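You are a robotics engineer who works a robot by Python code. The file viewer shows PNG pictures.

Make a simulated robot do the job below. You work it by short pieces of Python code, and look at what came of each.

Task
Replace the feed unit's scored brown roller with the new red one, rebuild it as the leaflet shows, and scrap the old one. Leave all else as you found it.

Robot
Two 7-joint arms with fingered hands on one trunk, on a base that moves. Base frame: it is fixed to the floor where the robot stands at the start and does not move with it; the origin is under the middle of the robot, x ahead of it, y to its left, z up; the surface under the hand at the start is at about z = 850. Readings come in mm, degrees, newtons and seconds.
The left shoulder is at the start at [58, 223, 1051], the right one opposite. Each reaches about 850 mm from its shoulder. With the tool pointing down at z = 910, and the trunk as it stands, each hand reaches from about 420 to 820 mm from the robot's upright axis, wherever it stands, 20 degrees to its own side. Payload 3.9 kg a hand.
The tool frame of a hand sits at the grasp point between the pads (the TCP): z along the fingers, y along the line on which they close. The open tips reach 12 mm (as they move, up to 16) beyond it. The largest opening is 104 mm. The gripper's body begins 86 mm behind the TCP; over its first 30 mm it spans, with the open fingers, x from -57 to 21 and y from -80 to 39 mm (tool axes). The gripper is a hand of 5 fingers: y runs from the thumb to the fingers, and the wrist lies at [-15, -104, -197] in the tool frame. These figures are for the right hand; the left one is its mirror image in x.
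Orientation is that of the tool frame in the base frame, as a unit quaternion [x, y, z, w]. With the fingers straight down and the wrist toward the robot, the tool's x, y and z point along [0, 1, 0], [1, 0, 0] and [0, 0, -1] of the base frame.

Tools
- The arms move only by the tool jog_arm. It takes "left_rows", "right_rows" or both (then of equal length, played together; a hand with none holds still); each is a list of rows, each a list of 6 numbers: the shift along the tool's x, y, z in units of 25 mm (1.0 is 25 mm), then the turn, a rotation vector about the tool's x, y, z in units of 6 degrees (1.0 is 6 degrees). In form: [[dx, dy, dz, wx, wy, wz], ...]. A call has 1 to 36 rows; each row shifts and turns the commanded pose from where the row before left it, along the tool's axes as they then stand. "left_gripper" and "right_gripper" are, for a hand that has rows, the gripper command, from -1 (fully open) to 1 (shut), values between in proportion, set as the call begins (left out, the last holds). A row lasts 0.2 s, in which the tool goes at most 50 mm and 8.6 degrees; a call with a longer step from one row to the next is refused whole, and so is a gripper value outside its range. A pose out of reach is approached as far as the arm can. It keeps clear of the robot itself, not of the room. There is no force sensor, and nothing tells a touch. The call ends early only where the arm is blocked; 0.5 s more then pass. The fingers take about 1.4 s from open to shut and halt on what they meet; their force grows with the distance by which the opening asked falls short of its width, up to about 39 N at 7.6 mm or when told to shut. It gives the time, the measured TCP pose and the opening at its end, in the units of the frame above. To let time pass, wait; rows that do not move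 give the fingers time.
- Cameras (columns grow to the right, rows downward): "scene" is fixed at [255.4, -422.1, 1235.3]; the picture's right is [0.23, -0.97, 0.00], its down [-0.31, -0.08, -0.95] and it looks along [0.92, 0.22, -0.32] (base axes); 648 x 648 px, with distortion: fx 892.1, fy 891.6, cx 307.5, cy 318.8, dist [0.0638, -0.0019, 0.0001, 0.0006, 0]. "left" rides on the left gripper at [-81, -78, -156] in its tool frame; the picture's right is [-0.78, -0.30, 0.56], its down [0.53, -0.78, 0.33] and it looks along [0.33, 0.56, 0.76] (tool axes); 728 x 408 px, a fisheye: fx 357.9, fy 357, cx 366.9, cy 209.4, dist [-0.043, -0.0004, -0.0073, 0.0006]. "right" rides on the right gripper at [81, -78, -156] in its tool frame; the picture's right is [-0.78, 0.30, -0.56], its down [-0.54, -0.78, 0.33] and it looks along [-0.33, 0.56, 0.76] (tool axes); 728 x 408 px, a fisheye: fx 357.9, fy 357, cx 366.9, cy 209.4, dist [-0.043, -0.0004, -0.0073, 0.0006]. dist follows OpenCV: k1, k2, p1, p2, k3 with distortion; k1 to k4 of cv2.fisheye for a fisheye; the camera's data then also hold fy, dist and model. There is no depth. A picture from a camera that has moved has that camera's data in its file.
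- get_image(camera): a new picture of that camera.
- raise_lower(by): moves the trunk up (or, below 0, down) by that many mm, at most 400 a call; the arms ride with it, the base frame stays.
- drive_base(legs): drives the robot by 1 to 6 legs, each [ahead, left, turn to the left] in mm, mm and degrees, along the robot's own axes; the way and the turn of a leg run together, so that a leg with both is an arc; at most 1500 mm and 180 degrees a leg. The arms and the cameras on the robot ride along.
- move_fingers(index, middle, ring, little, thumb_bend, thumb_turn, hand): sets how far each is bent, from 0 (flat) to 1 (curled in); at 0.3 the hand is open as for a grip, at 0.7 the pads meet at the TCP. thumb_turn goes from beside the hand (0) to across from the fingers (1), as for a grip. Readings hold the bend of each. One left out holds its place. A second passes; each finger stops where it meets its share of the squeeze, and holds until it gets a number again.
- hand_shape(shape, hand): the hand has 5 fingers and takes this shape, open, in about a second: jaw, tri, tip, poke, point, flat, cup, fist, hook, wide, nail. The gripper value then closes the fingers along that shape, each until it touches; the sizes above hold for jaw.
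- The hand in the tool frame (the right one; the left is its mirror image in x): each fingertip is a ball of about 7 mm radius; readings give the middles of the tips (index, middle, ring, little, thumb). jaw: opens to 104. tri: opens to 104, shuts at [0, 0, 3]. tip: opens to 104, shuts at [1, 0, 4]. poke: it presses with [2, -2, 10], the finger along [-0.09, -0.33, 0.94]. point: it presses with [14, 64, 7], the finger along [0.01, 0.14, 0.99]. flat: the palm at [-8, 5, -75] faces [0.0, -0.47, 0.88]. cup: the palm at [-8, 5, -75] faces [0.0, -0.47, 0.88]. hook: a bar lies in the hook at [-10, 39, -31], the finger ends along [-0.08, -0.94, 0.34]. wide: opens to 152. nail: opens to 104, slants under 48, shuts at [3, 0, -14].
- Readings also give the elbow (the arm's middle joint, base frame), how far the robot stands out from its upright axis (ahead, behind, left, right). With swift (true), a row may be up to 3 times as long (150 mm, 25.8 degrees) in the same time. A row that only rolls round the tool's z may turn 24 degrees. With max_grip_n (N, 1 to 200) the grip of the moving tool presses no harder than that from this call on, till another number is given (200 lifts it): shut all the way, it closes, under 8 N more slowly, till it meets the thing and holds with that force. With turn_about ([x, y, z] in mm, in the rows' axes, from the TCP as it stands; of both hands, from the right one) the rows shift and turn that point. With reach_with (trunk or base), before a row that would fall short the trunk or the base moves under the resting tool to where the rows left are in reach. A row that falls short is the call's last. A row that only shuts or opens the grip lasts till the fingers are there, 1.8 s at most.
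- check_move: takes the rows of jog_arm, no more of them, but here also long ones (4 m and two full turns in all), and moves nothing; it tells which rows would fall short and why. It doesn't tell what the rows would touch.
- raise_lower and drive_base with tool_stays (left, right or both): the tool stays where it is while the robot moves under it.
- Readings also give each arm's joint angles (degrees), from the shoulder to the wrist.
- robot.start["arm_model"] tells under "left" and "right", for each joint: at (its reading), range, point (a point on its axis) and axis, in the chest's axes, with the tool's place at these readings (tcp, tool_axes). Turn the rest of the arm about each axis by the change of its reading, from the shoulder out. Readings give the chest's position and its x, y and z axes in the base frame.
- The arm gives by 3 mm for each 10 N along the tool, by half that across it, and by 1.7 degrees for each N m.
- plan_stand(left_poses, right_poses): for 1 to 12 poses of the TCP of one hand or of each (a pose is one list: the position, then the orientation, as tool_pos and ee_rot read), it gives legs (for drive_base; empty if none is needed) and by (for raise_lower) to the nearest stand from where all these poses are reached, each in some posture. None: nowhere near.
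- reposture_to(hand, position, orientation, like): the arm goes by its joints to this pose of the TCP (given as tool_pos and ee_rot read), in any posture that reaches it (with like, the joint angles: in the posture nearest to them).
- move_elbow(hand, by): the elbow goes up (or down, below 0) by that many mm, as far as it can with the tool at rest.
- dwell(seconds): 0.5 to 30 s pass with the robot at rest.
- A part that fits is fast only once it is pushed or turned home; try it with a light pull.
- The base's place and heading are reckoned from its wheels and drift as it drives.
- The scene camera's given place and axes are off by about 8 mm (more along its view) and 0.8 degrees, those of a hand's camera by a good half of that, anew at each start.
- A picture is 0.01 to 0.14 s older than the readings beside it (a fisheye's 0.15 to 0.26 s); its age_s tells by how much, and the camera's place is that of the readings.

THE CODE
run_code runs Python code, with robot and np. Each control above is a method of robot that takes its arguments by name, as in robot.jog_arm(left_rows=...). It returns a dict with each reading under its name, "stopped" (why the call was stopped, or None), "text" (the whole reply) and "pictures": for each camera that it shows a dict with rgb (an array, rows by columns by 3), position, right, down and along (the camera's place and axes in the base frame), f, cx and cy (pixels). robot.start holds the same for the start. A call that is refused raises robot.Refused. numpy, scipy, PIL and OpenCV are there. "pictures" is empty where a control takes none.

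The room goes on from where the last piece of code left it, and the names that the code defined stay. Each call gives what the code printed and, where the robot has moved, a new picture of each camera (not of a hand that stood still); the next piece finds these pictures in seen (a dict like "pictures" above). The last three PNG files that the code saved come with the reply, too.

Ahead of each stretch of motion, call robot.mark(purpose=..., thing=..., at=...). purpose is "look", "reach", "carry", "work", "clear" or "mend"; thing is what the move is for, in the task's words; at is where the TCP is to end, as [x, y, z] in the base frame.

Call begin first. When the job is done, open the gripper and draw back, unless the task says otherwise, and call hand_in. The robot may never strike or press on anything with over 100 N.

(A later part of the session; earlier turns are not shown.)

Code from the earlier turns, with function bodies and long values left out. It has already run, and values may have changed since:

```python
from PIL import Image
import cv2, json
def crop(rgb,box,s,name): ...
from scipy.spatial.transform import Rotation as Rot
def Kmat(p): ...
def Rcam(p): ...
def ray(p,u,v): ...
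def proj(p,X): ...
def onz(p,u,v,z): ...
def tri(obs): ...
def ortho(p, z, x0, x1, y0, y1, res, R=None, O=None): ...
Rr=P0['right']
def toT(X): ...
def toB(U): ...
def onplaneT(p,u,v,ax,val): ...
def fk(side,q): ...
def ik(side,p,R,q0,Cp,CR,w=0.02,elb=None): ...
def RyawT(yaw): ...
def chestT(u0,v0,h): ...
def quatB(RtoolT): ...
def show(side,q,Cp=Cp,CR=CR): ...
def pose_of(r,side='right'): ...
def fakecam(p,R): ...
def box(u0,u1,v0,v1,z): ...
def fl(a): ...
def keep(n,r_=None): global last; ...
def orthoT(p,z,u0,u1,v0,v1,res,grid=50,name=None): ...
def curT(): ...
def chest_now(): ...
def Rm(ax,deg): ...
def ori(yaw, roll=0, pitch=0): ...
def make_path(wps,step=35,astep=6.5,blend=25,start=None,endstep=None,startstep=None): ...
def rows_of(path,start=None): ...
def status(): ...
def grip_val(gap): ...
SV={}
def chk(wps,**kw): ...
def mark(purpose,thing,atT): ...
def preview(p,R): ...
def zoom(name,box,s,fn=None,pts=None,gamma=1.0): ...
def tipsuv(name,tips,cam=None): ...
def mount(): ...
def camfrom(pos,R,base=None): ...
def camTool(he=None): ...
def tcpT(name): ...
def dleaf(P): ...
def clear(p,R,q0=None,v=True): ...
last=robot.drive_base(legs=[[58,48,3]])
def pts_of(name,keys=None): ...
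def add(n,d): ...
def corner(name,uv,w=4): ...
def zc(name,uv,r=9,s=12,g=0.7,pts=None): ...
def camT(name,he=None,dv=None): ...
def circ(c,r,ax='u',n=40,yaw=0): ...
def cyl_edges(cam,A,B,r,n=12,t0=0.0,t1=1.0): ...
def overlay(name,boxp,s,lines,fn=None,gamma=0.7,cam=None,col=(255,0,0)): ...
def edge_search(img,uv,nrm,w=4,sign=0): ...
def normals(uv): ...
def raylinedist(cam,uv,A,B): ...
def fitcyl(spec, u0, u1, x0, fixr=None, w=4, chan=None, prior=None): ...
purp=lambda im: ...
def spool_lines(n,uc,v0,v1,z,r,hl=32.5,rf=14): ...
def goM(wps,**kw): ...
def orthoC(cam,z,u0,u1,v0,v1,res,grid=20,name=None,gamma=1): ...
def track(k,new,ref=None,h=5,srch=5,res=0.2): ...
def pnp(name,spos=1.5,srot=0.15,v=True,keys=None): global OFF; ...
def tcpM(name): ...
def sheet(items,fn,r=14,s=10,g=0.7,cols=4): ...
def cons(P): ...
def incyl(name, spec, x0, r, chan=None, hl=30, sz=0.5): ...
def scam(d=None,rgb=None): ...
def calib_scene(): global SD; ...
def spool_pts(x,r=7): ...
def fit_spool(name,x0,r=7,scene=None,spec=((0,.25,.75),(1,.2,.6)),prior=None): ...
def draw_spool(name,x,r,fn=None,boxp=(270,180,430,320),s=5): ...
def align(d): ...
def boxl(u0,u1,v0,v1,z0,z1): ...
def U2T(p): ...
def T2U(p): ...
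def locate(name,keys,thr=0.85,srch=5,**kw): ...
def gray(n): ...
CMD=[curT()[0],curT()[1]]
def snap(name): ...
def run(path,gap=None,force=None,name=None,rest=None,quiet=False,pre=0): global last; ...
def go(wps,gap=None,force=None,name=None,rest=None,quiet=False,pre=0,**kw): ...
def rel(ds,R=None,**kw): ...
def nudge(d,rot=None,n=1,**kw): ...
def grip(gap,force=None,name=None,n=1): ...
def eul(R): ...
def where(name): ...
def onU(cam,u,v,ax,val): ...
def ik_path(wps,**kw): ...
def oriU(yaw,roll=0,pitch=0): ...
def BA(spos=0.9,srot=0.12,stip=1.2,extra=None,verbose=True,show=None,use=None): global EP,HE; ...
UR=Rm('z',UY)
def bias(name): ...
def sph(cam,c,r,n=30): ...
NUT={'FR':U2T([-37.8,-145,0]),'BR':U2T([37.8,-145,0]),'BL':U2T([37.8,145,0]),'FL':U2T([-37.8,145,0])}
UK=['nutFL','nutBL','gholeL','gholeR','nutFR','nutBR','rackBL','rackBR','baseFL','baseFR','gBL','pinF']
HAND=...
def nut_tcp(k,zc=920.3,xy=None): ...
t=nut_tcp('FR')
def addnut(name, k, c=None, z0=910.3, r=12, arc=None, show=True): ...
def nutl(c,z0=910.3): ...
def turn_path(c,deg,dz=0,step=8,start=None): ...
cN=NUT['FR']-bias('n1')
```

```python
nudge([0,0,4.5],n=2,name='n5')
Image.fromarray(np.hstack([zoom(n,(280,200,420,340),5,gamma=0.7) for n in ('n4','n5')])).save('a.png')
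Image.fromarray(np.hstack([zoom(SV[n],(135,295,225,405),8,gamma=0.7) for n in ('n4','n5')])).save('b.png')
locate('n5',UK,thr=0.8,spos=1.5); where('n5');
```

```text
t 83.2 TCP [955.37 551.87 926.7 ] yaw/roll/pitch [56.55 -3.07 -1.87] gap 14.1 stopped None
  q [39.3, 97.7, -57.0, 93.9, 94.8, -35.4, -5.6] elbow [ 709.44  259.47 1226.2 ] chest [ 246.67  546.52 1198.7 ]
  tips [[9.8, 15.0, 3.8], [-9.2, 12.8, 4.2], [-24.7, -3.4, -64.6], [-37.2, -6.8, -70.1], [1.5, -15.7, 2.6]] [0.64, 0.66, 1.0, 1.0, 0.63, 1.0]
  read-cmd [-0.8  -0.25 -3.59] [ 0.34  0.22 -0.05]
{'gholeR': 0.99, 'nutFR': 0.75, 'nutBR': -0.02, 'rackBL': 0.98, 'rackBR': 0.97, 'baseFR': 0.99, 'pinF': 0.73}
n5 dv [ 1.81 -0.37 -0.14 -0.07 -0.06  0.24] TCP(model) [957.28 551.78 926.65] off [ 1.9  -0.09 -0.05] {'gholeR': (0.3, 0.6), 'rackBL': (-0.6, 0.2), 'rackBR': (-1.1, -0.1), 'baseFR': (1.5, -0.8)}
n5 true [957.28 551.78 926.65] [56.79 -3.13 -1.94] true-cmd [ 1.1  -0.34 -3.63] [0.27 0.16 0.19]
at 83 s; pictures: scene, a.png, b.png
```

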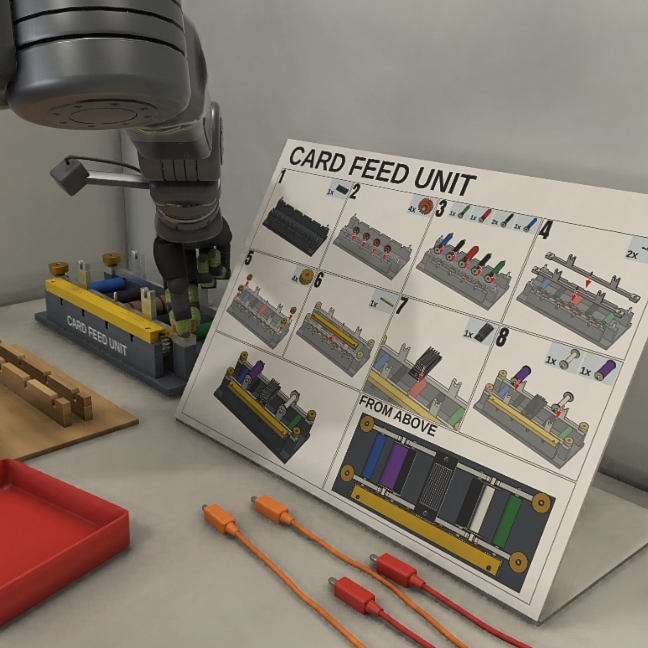

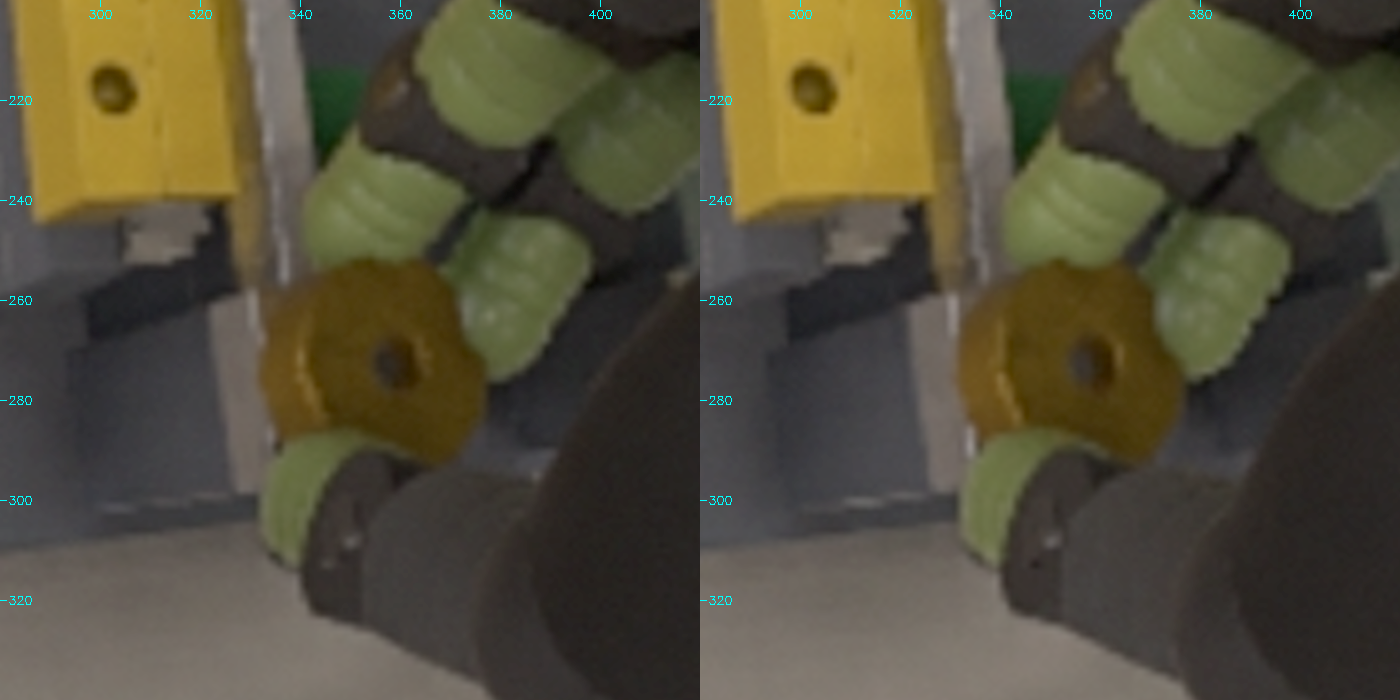

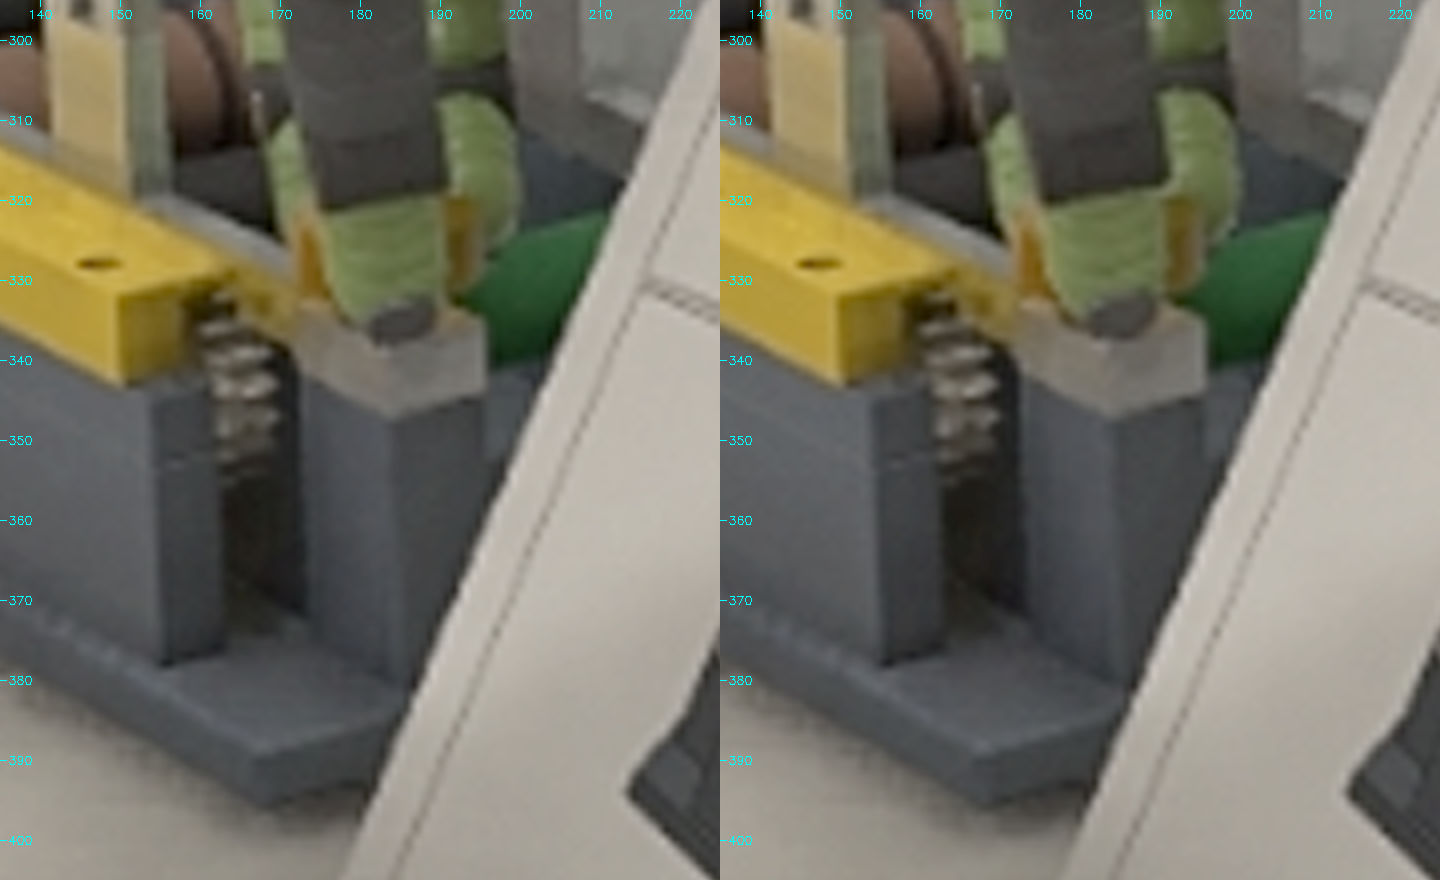

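```python
def clr(p,R,q0):
    c,r_=chest_now(); q,e,pts=ik('right',p,R,q0,c,r_); H=HAND[:,:3]@R.T+p; fa=np.linspace(pts[3],pts[5],10)
    return q,e,min((dleaf(H)-HAND[:,3]).min(),(dleaf(fa)-np.linspace(68,50,10)).min()),min((1112-H[:,0]-HAND[:,3]).min(),(955-H[:,1]-HAND[:,3]).min())
def nutR(yaw,a=0,b=0): return UR@Rm('z',yaw)@ori(0,a,b)   # lean fixed in the hand: a toward the index side (neg), b wrist forward (pos)
for k in ('FR','BR','BL','FL'):
    for a,b in ([(-4,0),(-10,0),(-12,5)] if k[1]=='R' else [(0,0),(-6,0)]):
        out=[]; q=last['right_joint angles']
        for ya in range(-60,151,15):
            R=nutR(ya,a,b); q,e,dl,dw=clr(NUT[k]+[0,0,920.3]-R@[0,0.6,5.6],R,q if ya>-60 else [45,80,-55,95,25,-90,110])
            out.append('%d:%s'%(ya,'x' if e>1 else '%.0f'%min(dl,dw)))
        print(k,a,b,' '.join(out))
print(onU(scam(),*[128,245],1,145), [toT(onz(Rr,*uv,850)) for uv in []])
c=camT('w2'); print('wall foot',[onz(camT(n),*uv,850).round(0) for n,uv in [('v2',(400.5,200)),('v2',(401,340)),('v3',(404,380)),('n0',(300,108)),('n0',(380,152)),('g0',(160,67))]])
```

```text
FR -4 0 -60:3 -45:11 -30:11 -15:3 0:4 15:12 30:22 45:26 60:24 75:19 90:8 105:-2 120:-8 135:-27 150:-39
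FR -10 0 -60:7 -45:17 -30:14 -15:9 0:11 15:18 30:27 45:38 60:36 75:24 90:13 105:1 120:-5 135:-14 150:-33
FR -12 5 -60:6 -45:13 -30:9 -15:8 0:13 15:23 30:33 45:44 60:40 75:29 90:18 105:8 120:1 135:3 150:-12
BR -4 0 -60:8 -45:9 -30:17 -15:10 0:8 15:8 30:-5 45:-16 60:-11 75:-26 90:-38 105:-39 120:x 135:x 150:x
BR -10 0 -60:-1 -45:18 -30:19 -15:19 0:20 15:19 30:9 45:-2 60:-10 75:-12 90:-27 105:-36 120:-34 135:x 150:x
BR -12 5 -60:-11 -45:17 -30:14 -15:14 0:16 15:18 30:15 45:8 60:4 75:-7 90:-20 105:-33 120:-35 135:-31 150:x
BL 0 0 -60:x -45:x -30:x -15:x 0:7 15:18 30:20 45:17 60:13 75:x 90:x 105:x 120:x 135:x 150:x
BL -6 0 -60:x -45:x -30:x -15:x 0:-10 15:14 30:23 45:22 60:20 75:21 90:x 105:x 120:x 135:x 150:x
FL 0 0 -60:x -45:-25 -30:-22 -15:-11 0:6 15:29 30:56 45:63 60:58 75:56 90:55 105:54 120:x 135:x 150:x
FL -6 0 -60:x -45:x -30:-36 -15:-27 0:-10 15:13 30:42 45:59 60:55 75:54 90:55 105:55 120:x 135:x 150:x
[ 64.64 145.   933.86] []
wall foot [array([1129.,  763.,  850.]), array([1132.,  563.,  850.]), array([1133.,  632.,  850.]), array([1130.,  590.,  850.]), array([1129.,  495.,  850.]), array([1112.,  897.,  850.])]
at 83 s; pictures: none, as the robot has not moved
```

```python
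def clr(p,R,q0):
    c,r_=chest_now(); q,e,pts=ik('right',p,R,q0,c,r_); H=HAND[:,:3]@R.T+p; fa=np.linspace(pts[3],pts[5],10)
    return q,e,min((dleaf(H)-HAND[:,3]).min(),(dleaf(fa)-np.linspace(68,50,10)).min()),min((1127-H[:,0]-HAND[:,3]).min(),(958-H[:,1]-HAND[:,3]).min())
BN=np.array([1.2,0.0,2.0])
def npose(k,yaw,a,b=0,zc=920.3):
    R=nutR(yaw,a,b); return NUT[k]+[0,0,zc]-R@[0,0.6,5.6]-BN,R
def arc(k,y0,y1,a0,a1,z0,z1,step=8.2,hop=0,b0=0,b1=0):
    n=max(2,int(np.ceil(np.hypot(y1-y0,a1-a0)/step))+1); s=np.r_[0.5,np.ones(n-2),0.5].cumsum(); s/=s[-1]
    return [npose(k,y0+(y1-y0)*t,a0+(a1-a0)*t,b0+(b1-b0)*t,z0+(z1-z0)*t+hop*min(1,4*t,4*(1-t))) for t in s]
mark('work','front right nut',npose('FR',80,-4)[0])
run(turn_path(cN,24,-4.5,step=8),quiet=True)
grip(38,name='n6')
run(arc('FR',81,-15,-4,-10,921,920.3,hop=3),name='n7')
Image.fromarray(np.hstack([zoom(SV[n],(160,305,210,350),11,gamma=0.7) for n in ('g0','n6','n7')])).save('b.png')
Image.fromarray(np.hstack([zoom(n,(320,240,400,310),9,gamma=0.6) for n in ('n6','n7')])).save('a.png')
```

```text
t 85.8 TCP [955.44 551.42 926.7 ] yaw/roll/pitch [80.51 -2.05 -3.4 ] gap 39.9 stopped None
  q [43.1, 93.8, -58.2, 83.3, 119.8, -45.5, -50.6] elbow [ 716.78  266.42 1208.4 ] chest [ 243.6   547.43 1199.5 ]
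  tips [[9.0, 26.0, 4.1], [-9.0, 26.4, 3.2], [-24.9, -6.8, -56.6], [-36.9, -8.5, -63.0], [-0.5, -26.7, 3.0]] [0.55, 0.55, 0.96, 0.97, 0.54, 1.0]
  read-cmd [-0.66 -0.64  0.91] [ 0.21 -0.1  -0.1 ]
t 89.1 TCP [955.77 551.65 927.4 ] yaw/roll/pitch [-15.15  -9.23   2.43] gap 38.2 stopped None
  q [44.3, 78.6, -49.1, 98.6, 43.3, -92.5, 84.1] elbow [ 744.89  320.16 1149.5 ] chest [ 244.68  546.23 1199.6 ]
  tips [[9.0, 26.0, 4.1], [-9.0, 26.4, 3.2], [-25.0, -7.5, -55.5], [-37.1, -8.1, -62.2], [-0.5, -26.7, 3.0]] [0.55, 0.56, 0.95, 0.96, 0.56, 1.0]
  read-cmd [ 0.02 -1.55  3.59] [ 0.42 -0.17  0.5 ]
at 89 s; pictures: scene, right, b.png, a.png
```

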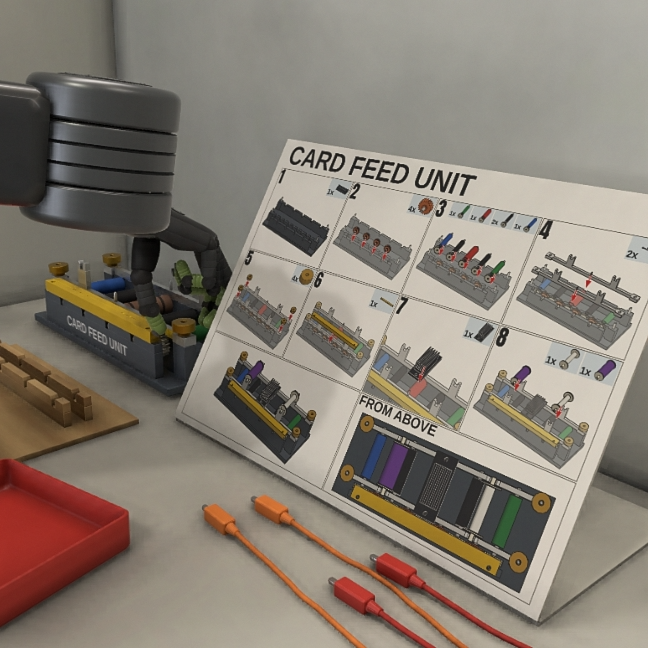

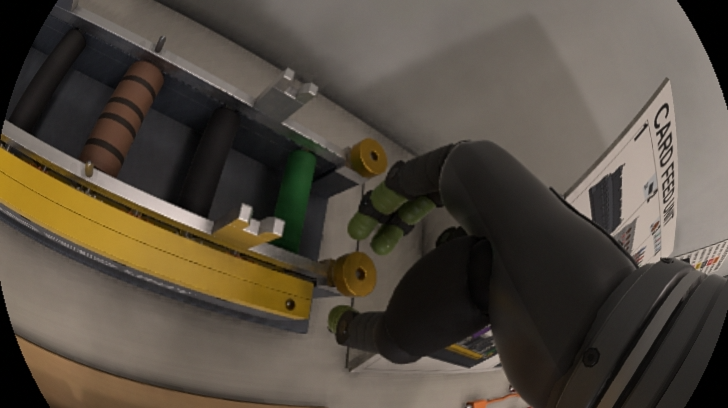

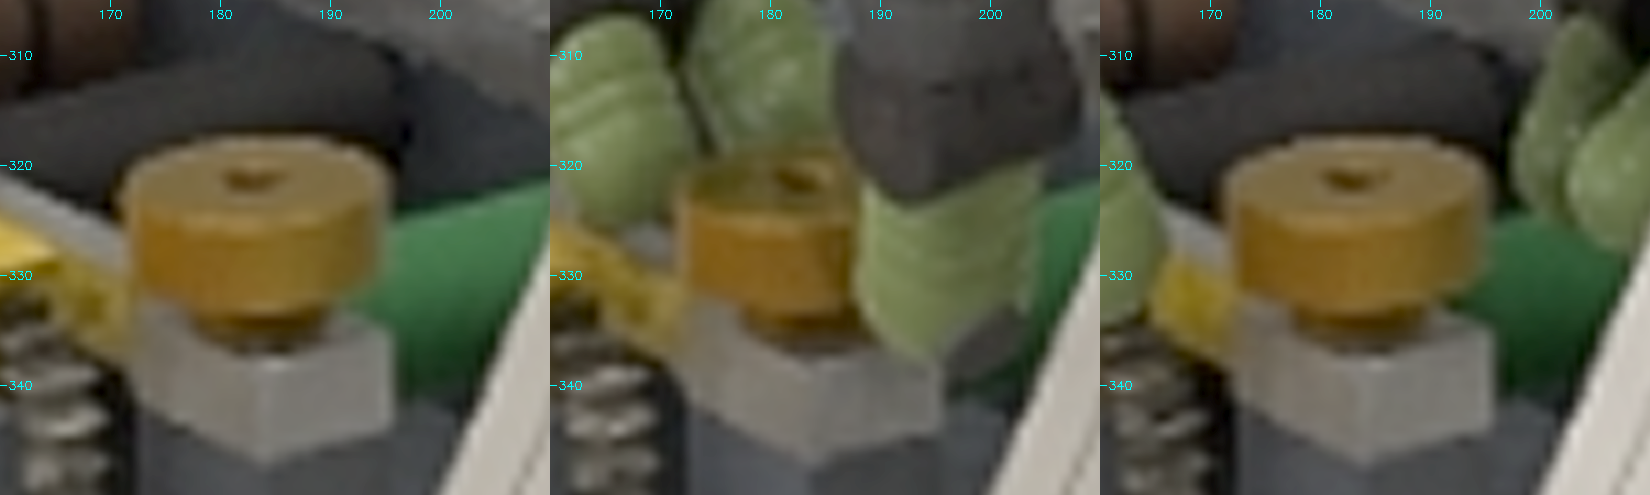

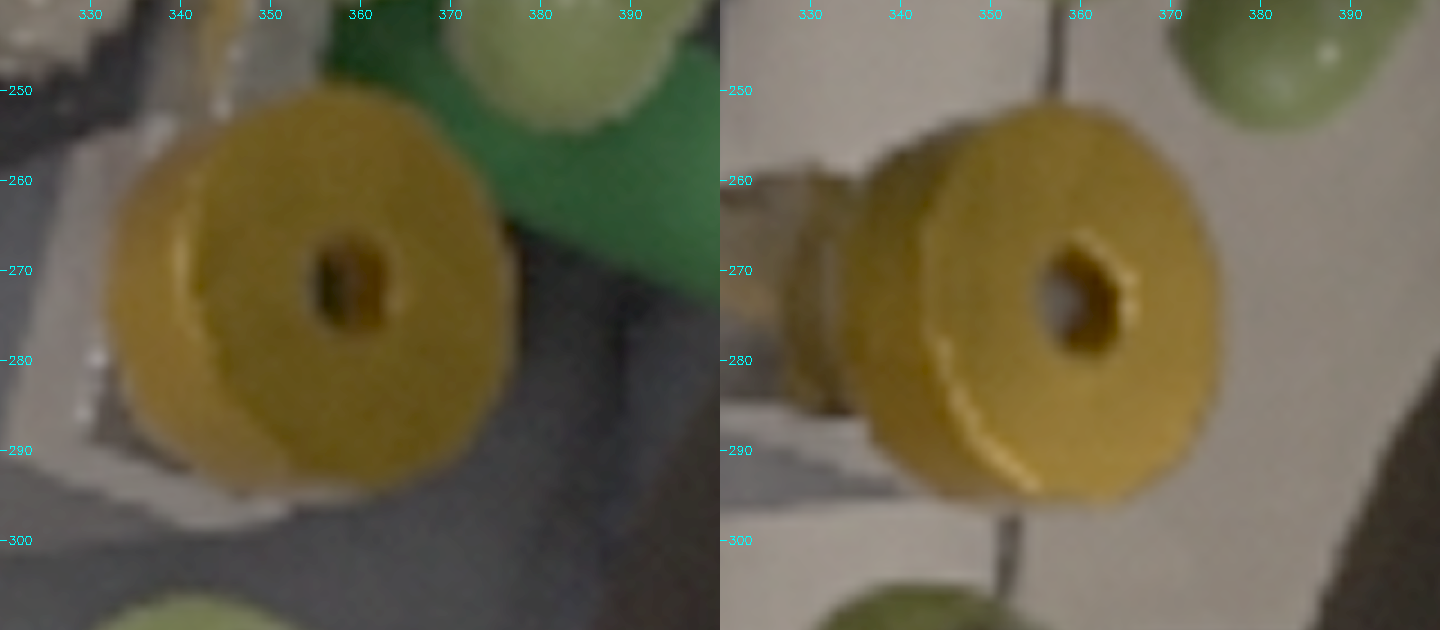

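```python
def shift(a,b,boxp,chan=None,sr=4):
    x0,y0,x1,y1=boxp; f=lambda p: (p['rgb'].astype(np.float32) if chan is None else chan(p['rgb'].astype(np.float32)).astype(np.float32))
    up=lambda im: cv2.resize(im,None,fx=8,fy=8,interpolation=cv2.INTER_CUBIC)
    m=cv2.matchTemplate(up(f(b)[y0-sr:y1+sr,x0-sr:x1+sr]),up(f(a)[y0:y1,x0:x1]),cv2.TM_CCOEFF_NORMED); i,j=np.unravel_index(m.argmax(),m.shape)
    di=dj=0
    if 0<i<m.shape[0]-1 and 0<j<m.shape[1]-1:
        di=0.5*(m[i-1,j]-m[i+1,j])/(m[i-1,j]-2*m[i,j]+m[i+1,j]); dj=0.5*(m[i,j-1]-m[i,j+1])/(m[i,j-1]-2*m[i,j]+m[i,j+1])
    return round(float((j+dj)/8-sr),2),round(float((i+di)/8-sr),2),round(float(m.max()),2)
gold=lambda im: im[...,0]-im[...,2]
for n in ('h3','g1','n0','n7'):
    print(n,'nut',shift(SV['g0'],SV[n],(174,314,193,338),gold),'block',shift(SV['g0'],SV[n],(174,339,196,350)),'leaflet',shift(SV['g0'],SV[n],(285,135,400,200)),shift(SV['g0'],SV[n],(500,520,570,625)))
locate('n7',['gholeR','nutBR','baseFR','nutFR'],thr=0.8,spos=1.5); p,R=where('n7'); print(clr(p,R,last['right_joint angles'])[2:])
```

```text
h3 nut (-0.04, 0.11, 1.0) block (-0.34, -0.02, 0.98) leaflet (0.0, 0.0, 1.0) (0.0, -0.0, 1.0)
g1 nut (0.04, -0.01, 1.0) block (-0.12, -0.0, 1.0) leaflet (0.0, -0.0, 1.0) (0.0, 0.0, 1.0)
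n0 nut (0.15, 0.11, 1.0) block (-0.24, -0.03, 0.99) leaflet (0.0, -0.0, 1.0) (0.0, -0.0, 1.0)
n7 nut (0.37, -0.03, 1.0) block (-0.13, -0.02, 0.99) leaflet (0.0, -0.0, 1.0) (-0.0, -0.0, 1.0)
{'gholeR': 0.92, 'nutBR': 0.95, 'baseFR': 0.97, 'nutFR': 0.91}
n7 dv [ 2.05  1.06 -0.75  0.13  0.05 -0.25] TCP(model) [957.19 552.82 926.34] off [ 1.42  1.16 -1.06] {'gholeR': (0.1, -0.9), 'nutFR': (-0.1, 0.2), 'nutBR': (0.1, 0.1), 'baseFR': (-0.2, 0.5)}
n7 true [957.19 552.82 926.34] [-15.4   -9.09   2.52] true-cmd [ 1.44 -0.38  2.53] [ 0.55 -0.13  0.25]
(np.float64(8.112454218455532), np.float64(109.67348259365895))
at 89 s; pictures: none, as the robot has not moved
```

```python
c=addnut('n7','FR'); p,R=tcpM('n7'); print('nut in tool',R.T@(np.r_[c,920.3]-p))
grip(10,force=18,name='n8')
run(arc('FR',-15,30,-10,-10,924,926),name='n9')
Image.fromarray(np.hstack([zoom(SV[n],(155,300,215,355),9,gamma=0.7) for n in ('n7','n8','n9')])).save('b.png')
Image.fromarray(np.hstack([zoom(n,(320,240,400,310),9,gamma=0.6) for n in ('n8','n9')])).save('a.png')
```

```text
n7 FR nut at [957.59 551.53] n 35 mad 0.2
nut in tool [-0.13  0.73  6.15]
t 90.5 TCP [954.35 552.98 925.6 ] yaw/roll/pitch [-15.17  -9.42   2.57] gap 19.2 stopped None
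  q [44.2, 78.6, -49.2, 98.6, 43.3, -92.4, 84.1] elbow [ 744.89  320.16 1149.5 ] chest [ 244.29  546.45 1199.6 ]
  tips [[9.0, 15.0, 4.1], [-9.9, 14.8, 2.8], [-25.3, -7.6, -61.1], [-35.6, -8.2, -67.5], [1.0, -14.8, 2.0]] [0.64, 0.65, 0.99, 1.0, 0.63, 1.0]
  read-cmd [-1.39 -0.22  1.79] [ 0.24 -0.04  0.49]
t 92.4 TCP [953.83 551.64 926.2 ] yaw/roll/pitch [30.25 -8.46 -5.31] gap 18.8 stopped None
  q [36.8, 95.5, -52.9, 105.3, 52.5, -51.1, 51.2] elbow [ 717.18  264.62 1217.2 ] chest [ 245.44  545.67 1199.5 ]
  tips [[8.0, 16.2, 3.0], [-9.9, 14.8, 2.8], [-25.2, -3.9, -65.6], [-37.5, -5.1, -70.6], [1.1, -14.8, 1.3]] [0.63, 0.65, 1.0, 1.0, 0.63, 1.0]
  read-cmd [-1.23 -1.01 -3.31] [ 0.2  -0.29  0.34]
at 92 s; pictures: scene, right, b.png, a.png
```

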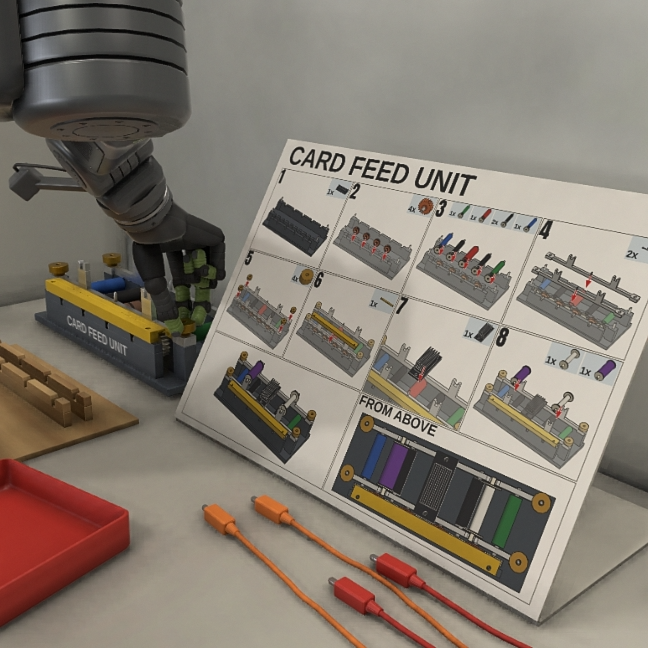

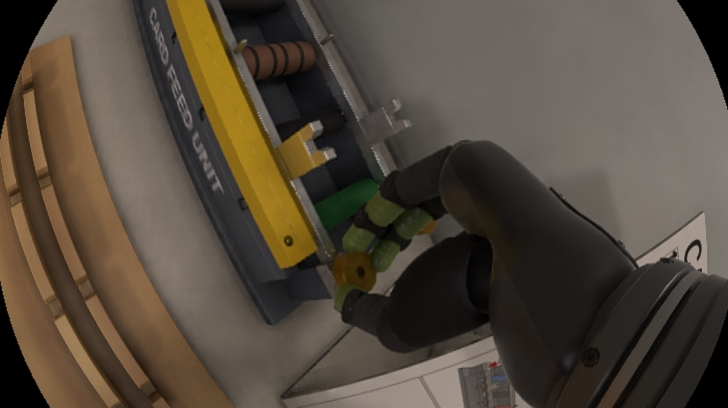

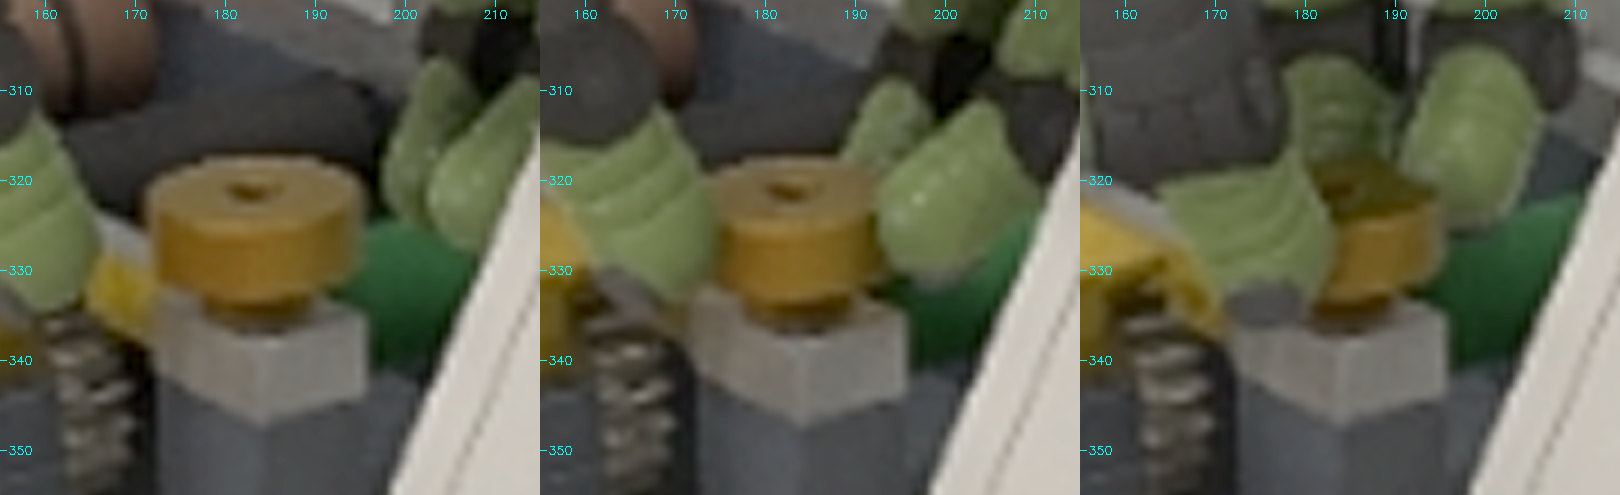

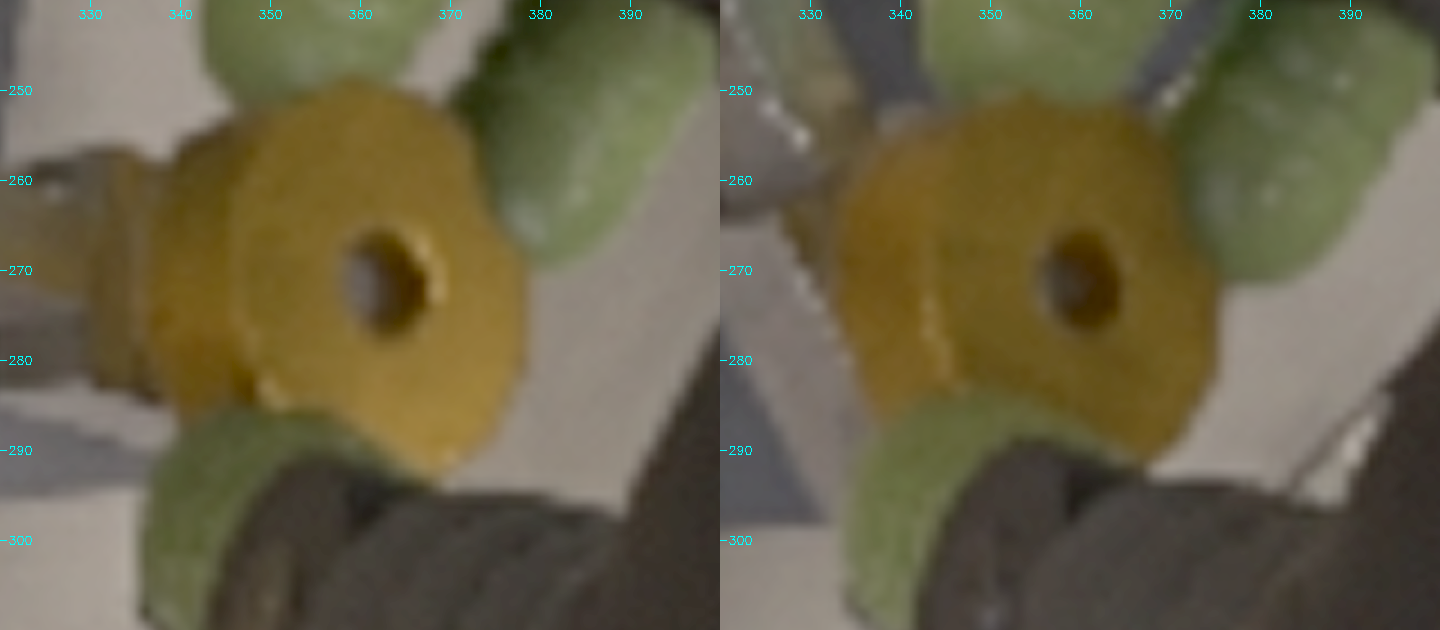

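```python
run(arc('FR',30,86,-10,-10,923.5,922),quiet=True)
grip(38)
run(arc('FR',86,-12,-10,-10,921,920.3,hop=3),name='n10')
Image.fromarray(np.hstack([zoom(SV[n],(160,305,210,350),11,gamma=0.7) for n in ('g0','n7','n10')])).save('b.png')
Image.fromarray(np.hstack([zoom(n,(320,240,400,310),9,gamma=0.6) for n in ('n7','n10')])).save('a.png')
for n in ('n7','n10'): print(n,'nut',shift(SV['g0'],SV[n],(174,314,193,338),gold),shift(SV['g0'],SV[n],(178,318,188,325)),'block',shift(SV['g0'],SV[n],(174,339,196,350)),'leaflet',shift(SV['g0'],SV[n],(285,135,400,200)))
```

```text
t 95.9 TCP [956.54 549.14 927.9 ] yaw/roll/pitch [ 85.55  -0.76 -10.31] gap 37.8 stopped None
  q [40.7, 96.7, -59.0, 87.5, 122.4, -38.6, -58.9] elbow [ 711.87  258.6  1220.6 ] chest [ 245.44  547.25 1199.1 ]
  tips [[9.5, 25.7, 4.3], [-8.7, 25.1, 4.2], [-24.6, -6.9, -57.2], [-38.4, -7.7, -62.9], [-1.2, -26.8, 3.0]] [0.55, 0.56, 0.96, 0.97, 0.56, 1.0]
  read-cmd [ 1.5  -2.43  2.39] [ 0.02 -0.34 -0.06]
t 99.1 TCP [955.73 552.23 926.3 ] yaw/roll/pitch [-12.51  -9.84   2.03] gap 37.8 stopped None
  q [42.8, 79.3, -48.2, 99.1, 43.1, -90.4, 82.0] elbow [ 742.92  318.79 1156.1 ] chest [ 244.62  546.67 1200.2 ]
  tips [[9.5, 25.7, 4.3], [-8.7, 25.1, 4.2], [-24.8, -7.2, -55.3], [-36.2, -8.8, -61.7], [-1.2, -26.8, 3.0]] [0.55, 0.56, 0.95, 0.96, 0.56, 1.0]
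  read-cmd [ 0.04 -0.95  2.49] [-0.07 -0.12  0.13]
n7 nut (0.37, -0.03, 1.0) (-0.08, 0.06, 0.9) block (-0.13, -0.02, 0.99) leaflet (0.0, -0.0, 1.0)
n10 nut (0.18, -0.27, 1.0) (0.23, -0.28, 0.81) block (-0.14, -0.02, 0.99) leaflet (0.0, -0.0, 1.0)
at 99 s; pictures: scene, right, b.png, a.png
```

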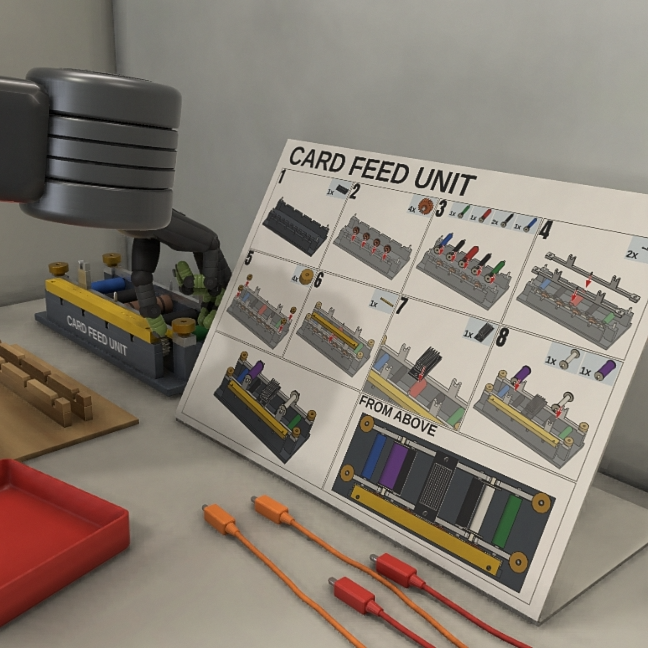

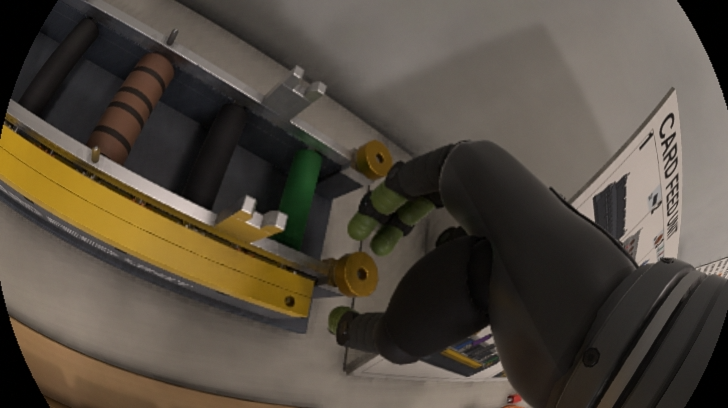

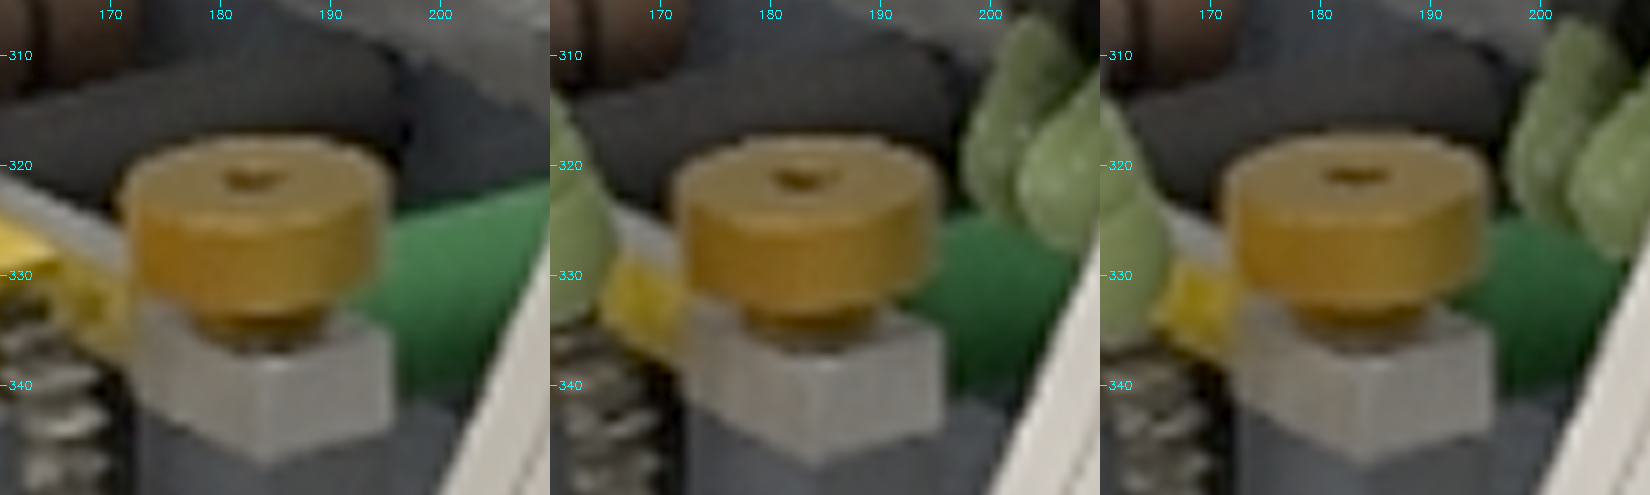

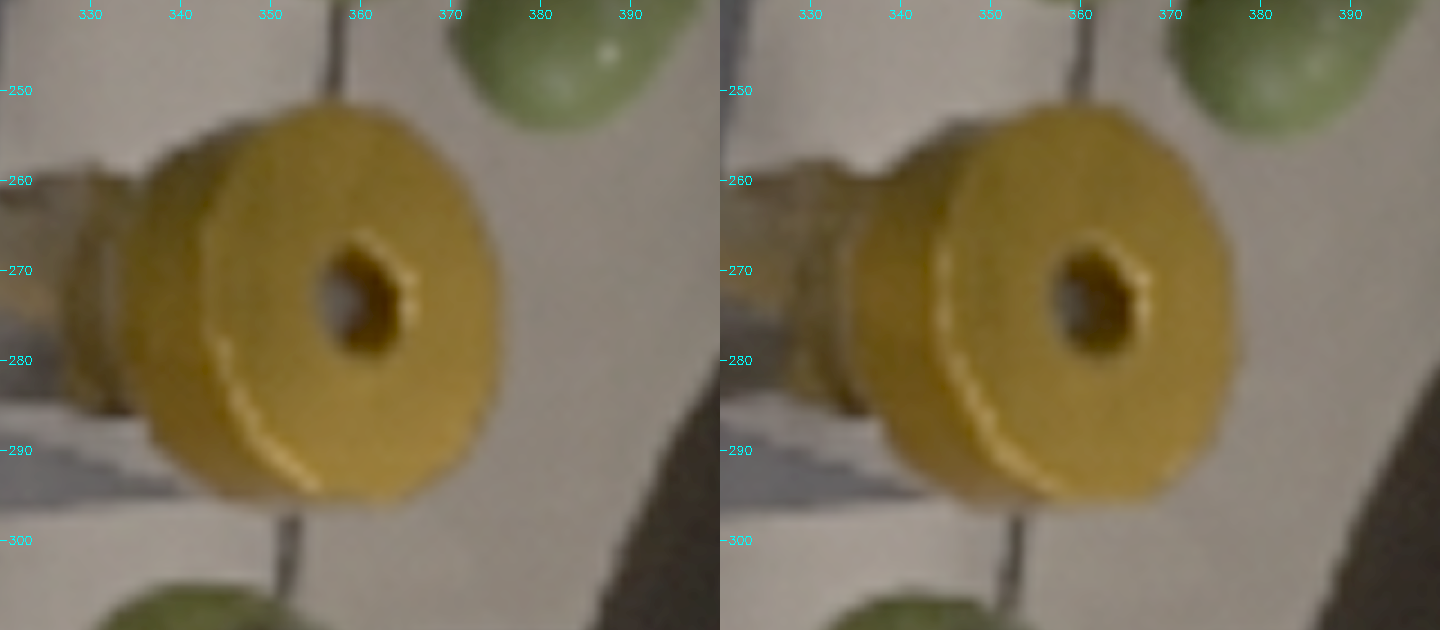

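```python
def run(path,gap=None,force=None,name=None,rest=None,quiet=False,pre=0,swift=False):
    global last
    rows=[[0.]*6]*pre+rows_of(path,start=CMD)
    rows+=[[0.]*6]*((2 if name else 0) if rest is None else rest)
    assert 0<len(rows)<=36,len(rows)
    a={}
    if gap is not None: a['right_gripper']=grip_val(gap)
    if force is not None: a['max_grip_n']=force
    if swift: a['swift']=True
    last=robot.jog_arm(right_rows=rows,**a)
    if path: CMD[0],CMD[1]=path[-1][0].copy(),path[-1][1].copy()
    if last['stopped']:
        print('STOPPED',last['text']); CMD[0],CMD[1]=curT()
    if name: snap(name)
    if not quiet: status(); print('  read-cmd',curT()[0]-CMD[0],np.degrees(Rot.from_matrix(curT()[1]@CMD[1].T).as_rotvec()))
    return last
TURN={'FR':157.}
def dev(): return curT()[0]-CMD[0]
def stroke(k,y0,y1,a,z,pull=3.5,force=14,b=0):
    run(arc(k,y0,y1,a,a,z+pull*0.6,z+pull,step=14,b0=b,b1=b),gap=10,force=force,pre=3,swift=True,quiet=True)
    TURN[k]=TURN.get(k,0)+y1-y0
    print('t %.1f turned %.0f dev'%(last['t'],TURN[k]),dev(),'gap',last['right_finger_gap'],last['right_fingertips'][0],last['right_fingertips'][4])
    return dev()[2]
def back(k,y0,y1,a,z,name=None,b=0,zs=None):
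    run(arc(k,y0,y1,a,a,z+2 if zs is None else zs,z,step=17,hop=2,b0=b,b1=b),gap=33,pre=2,swift=True,quiet=True,name=name)
for i in range(2):
    d=stroke('FR',-12,86,-10,920.3)
    if d>0.8 or last['stopped']: break
    back('FR',86,-12,-10,920.3,name='n11_%d'%i)
    n='n11_%d'%i; print(dev(),'nut',shift(SV['g0'],SV[n],(176,314,191,338),gold))
```

```text
t 102.4 turned 255 dev [ 0.03 -2.6  -0.71] gap 19.8 [8.0, 16.9, 2.4] [1.0, -14.6, 1.9]
[ 0.65 -0.77  2.49] nut (0.31, -0.48, 1.0)
t 109.0 turned 353 dev [ 0.36 -1.15  1.69] gap 17.4 [8.5, 17.4, 4.3] [1.5, -13.8, 1.3]
at 109 s; pictures: scene, right
```

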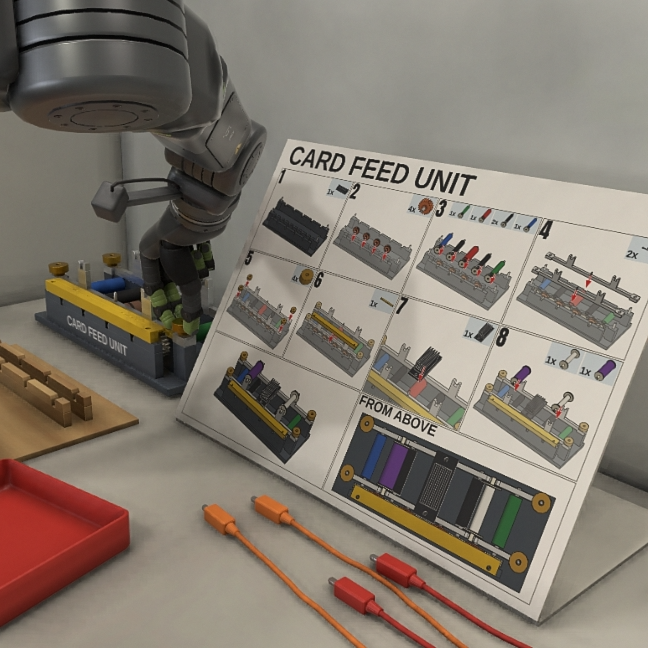

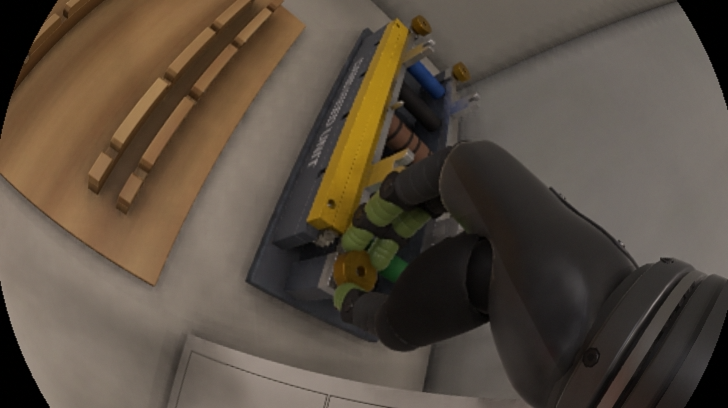

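```python
snap('n12')
Image.fromarray(np.hstack([zoom(SV[n],(155,300,215,355),9,gamma=0.7) for n in ('n6','n12')])).save('b.png')
zoom('n12',(300,220,420,320),8,'a.png',gamma=0.6)
locate('n12',['gholeR','gholeL','nutFL','nutBL','baseFR','rackBL','rackBR'],thr=0.8,spos=1.5); where('n12');
```

```text
{'gholeR': 0.89, 'gholeL': 0.87, 'nutFL': 0.8, 'nutBL': 0.71, 'baseFR': 0.97, 'rackBL': 0.97, 'rackBR': 0}
n12 dv [ 2.63  0.64 -4.18  0.41  0.03 -0.24] TCP(model) [958.25 551.6  925.26] off [ 2.84  1.17 -3.74] {'gholeL': (1.1, 0.4), 'gholeR': (-0.6, 0.5), 'rackBL': (-0.6, -0.3), 'baseFR': (0.6, -0.6)}
n12 true [958.25 551.6  925.26] [85.59 -0.13 -9.86] true-cmd [ 3.2   0.02 -2.05] [0.64 0.11 0.08]
at 109 s; pictures: b.png, a.png
```

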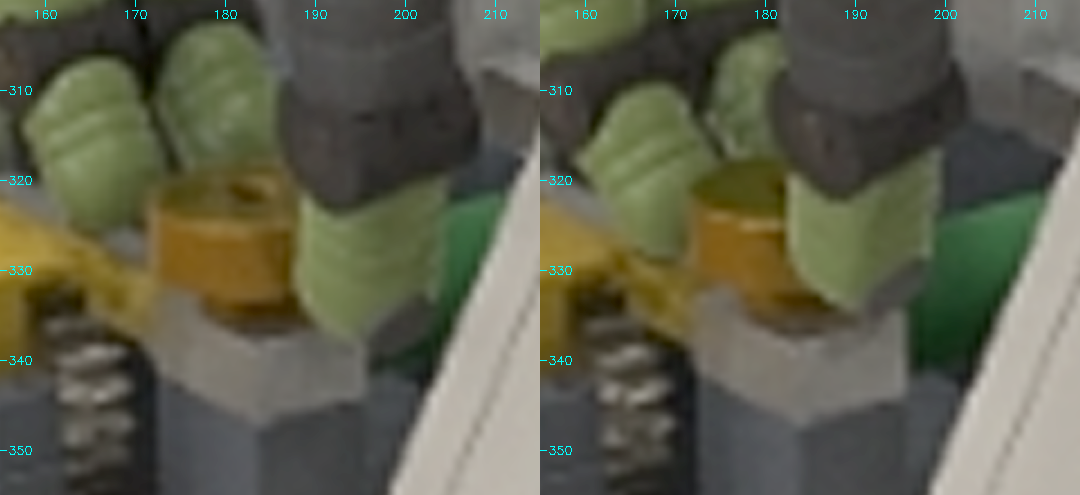

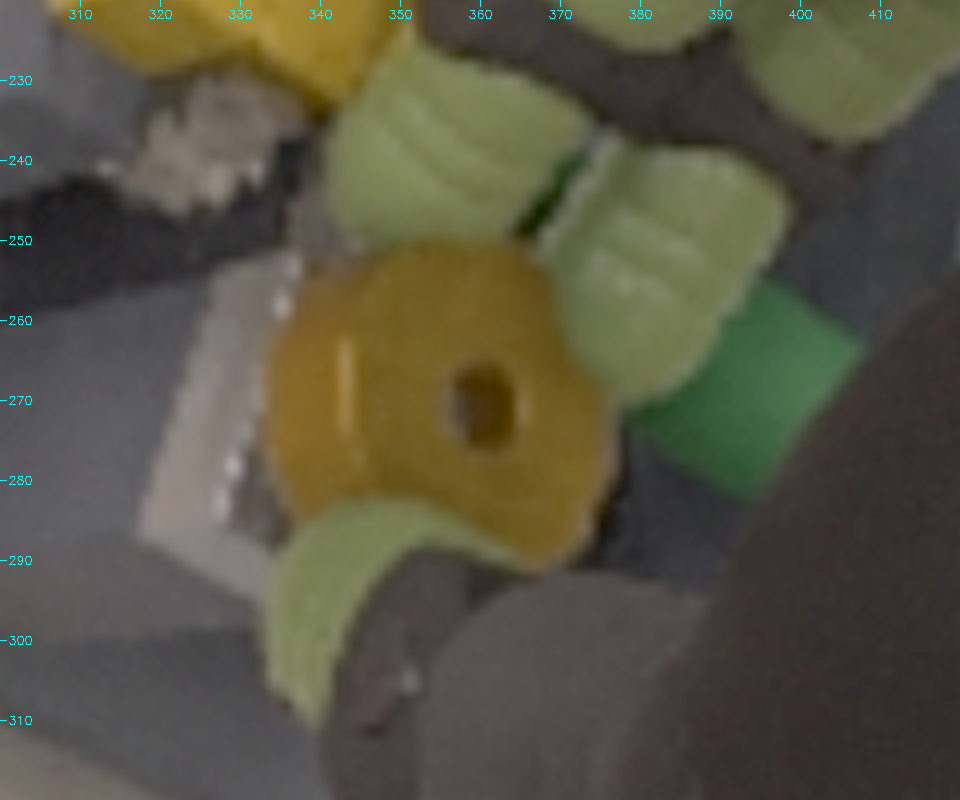

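```python
FD=np.array([-0.09,-0.33,0.94]); FD/=np.linalg.norm(FD)
def alignv(a,b):
    a=np.array(a)/np.linalg.norm(a); b=np.array(b)/np.linalg.norm(b); c=np.cross(a,b); return Rot.from_rotvec(c/np.linalg.norm(c)*np.arccos(a@b)).as_matrix()
def pokeR(yaw,a=0,b=0): return nutR(yaw,a,b)@alignv(FD,[0,0,1])
PB=np.array([2.6,0.3,3.4])   # ball centre, first guess
for k in ('FR','BR','BL','FL'):
    for a,b in [(0,0),(-8,8),(-12,12)]:
        out=[]; q=[45,80,-55,95,25,-90,110]
        for ya in range(-60,76,15):
            R=pokeR(ya,a,b); m=[1e9,0]
            for dx,dy in [(18,0),(0,-18),(-18,0),(0,18)]:
                q,e,dl,dw=clr(NUT[k]+[dx,dy,922]-R@PB,R,q); m=[min(m[0],dl,dw),max(m[1],e)]
            out.append('%d:%s'%(ya,'x' if m[1]>1 else '%.0f'%m[0]))
        print(k,a,b,' '.join(out))
```

```text
FR 0 0 -60:11 -45:8 -30:4 -15:0 0:-8 15:-9 30:-9 45:-6 60:-14 75:-19
FR -8 8 -60:1 -45:-2 -30:4 -15:-0 0:-2 15:-11 30:-2 45:1 60:-0 75:-6
FR -12 12 -60:-6 -45:-2 -30:4 -15:2 0:-6 15:-7 30:3 45:11 60:10 75:-2
BR 0 0 -60:2 -45:1 -30:-9 -15:-4 0:-15 15:-15 30:-18 45:-21 60:-37 75:-43
BR -8 8 -60:3 -45:-7 -30:-2 -15:1 0:-9 15:-15 30:-15 45:-16 60:-29 75:-36
BR -12 12 -60:-1 -45:-1 -30:6 -15:-0 0:-10 15:-11 30:-15 45:-14 60:-24 75:-37
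BL 0 0 -60:x -45:x -30:x -15:-23 0:8 15:33 30:31 45:23 60:14 75:x
BL -8 8 -60:x -45:x -30:x -15:x 0:-10 15:21 30:28 45:22 60:17 75:x
BL -12 12 -60:x -45:x -30:x -15:x 0:-18 15:11 30:26 45:22 60:19 75:x
FL 0 0 -60:x -45:x -30:-48 -15:-24 0:7 15:42 30:74 45:70 60:66 75:64
FL -8 8 -60:x -45:x -30:-54 -15:-36 0:-10 15:21 30:55 45:56 60:53 75:52
FL -12 12 -60:x -45:x -30:-57 -15:-41 0:-19 15:10 30:44 45:50 60:47 75:47
at 109 s; pictures: none, as the robot has not moved
```

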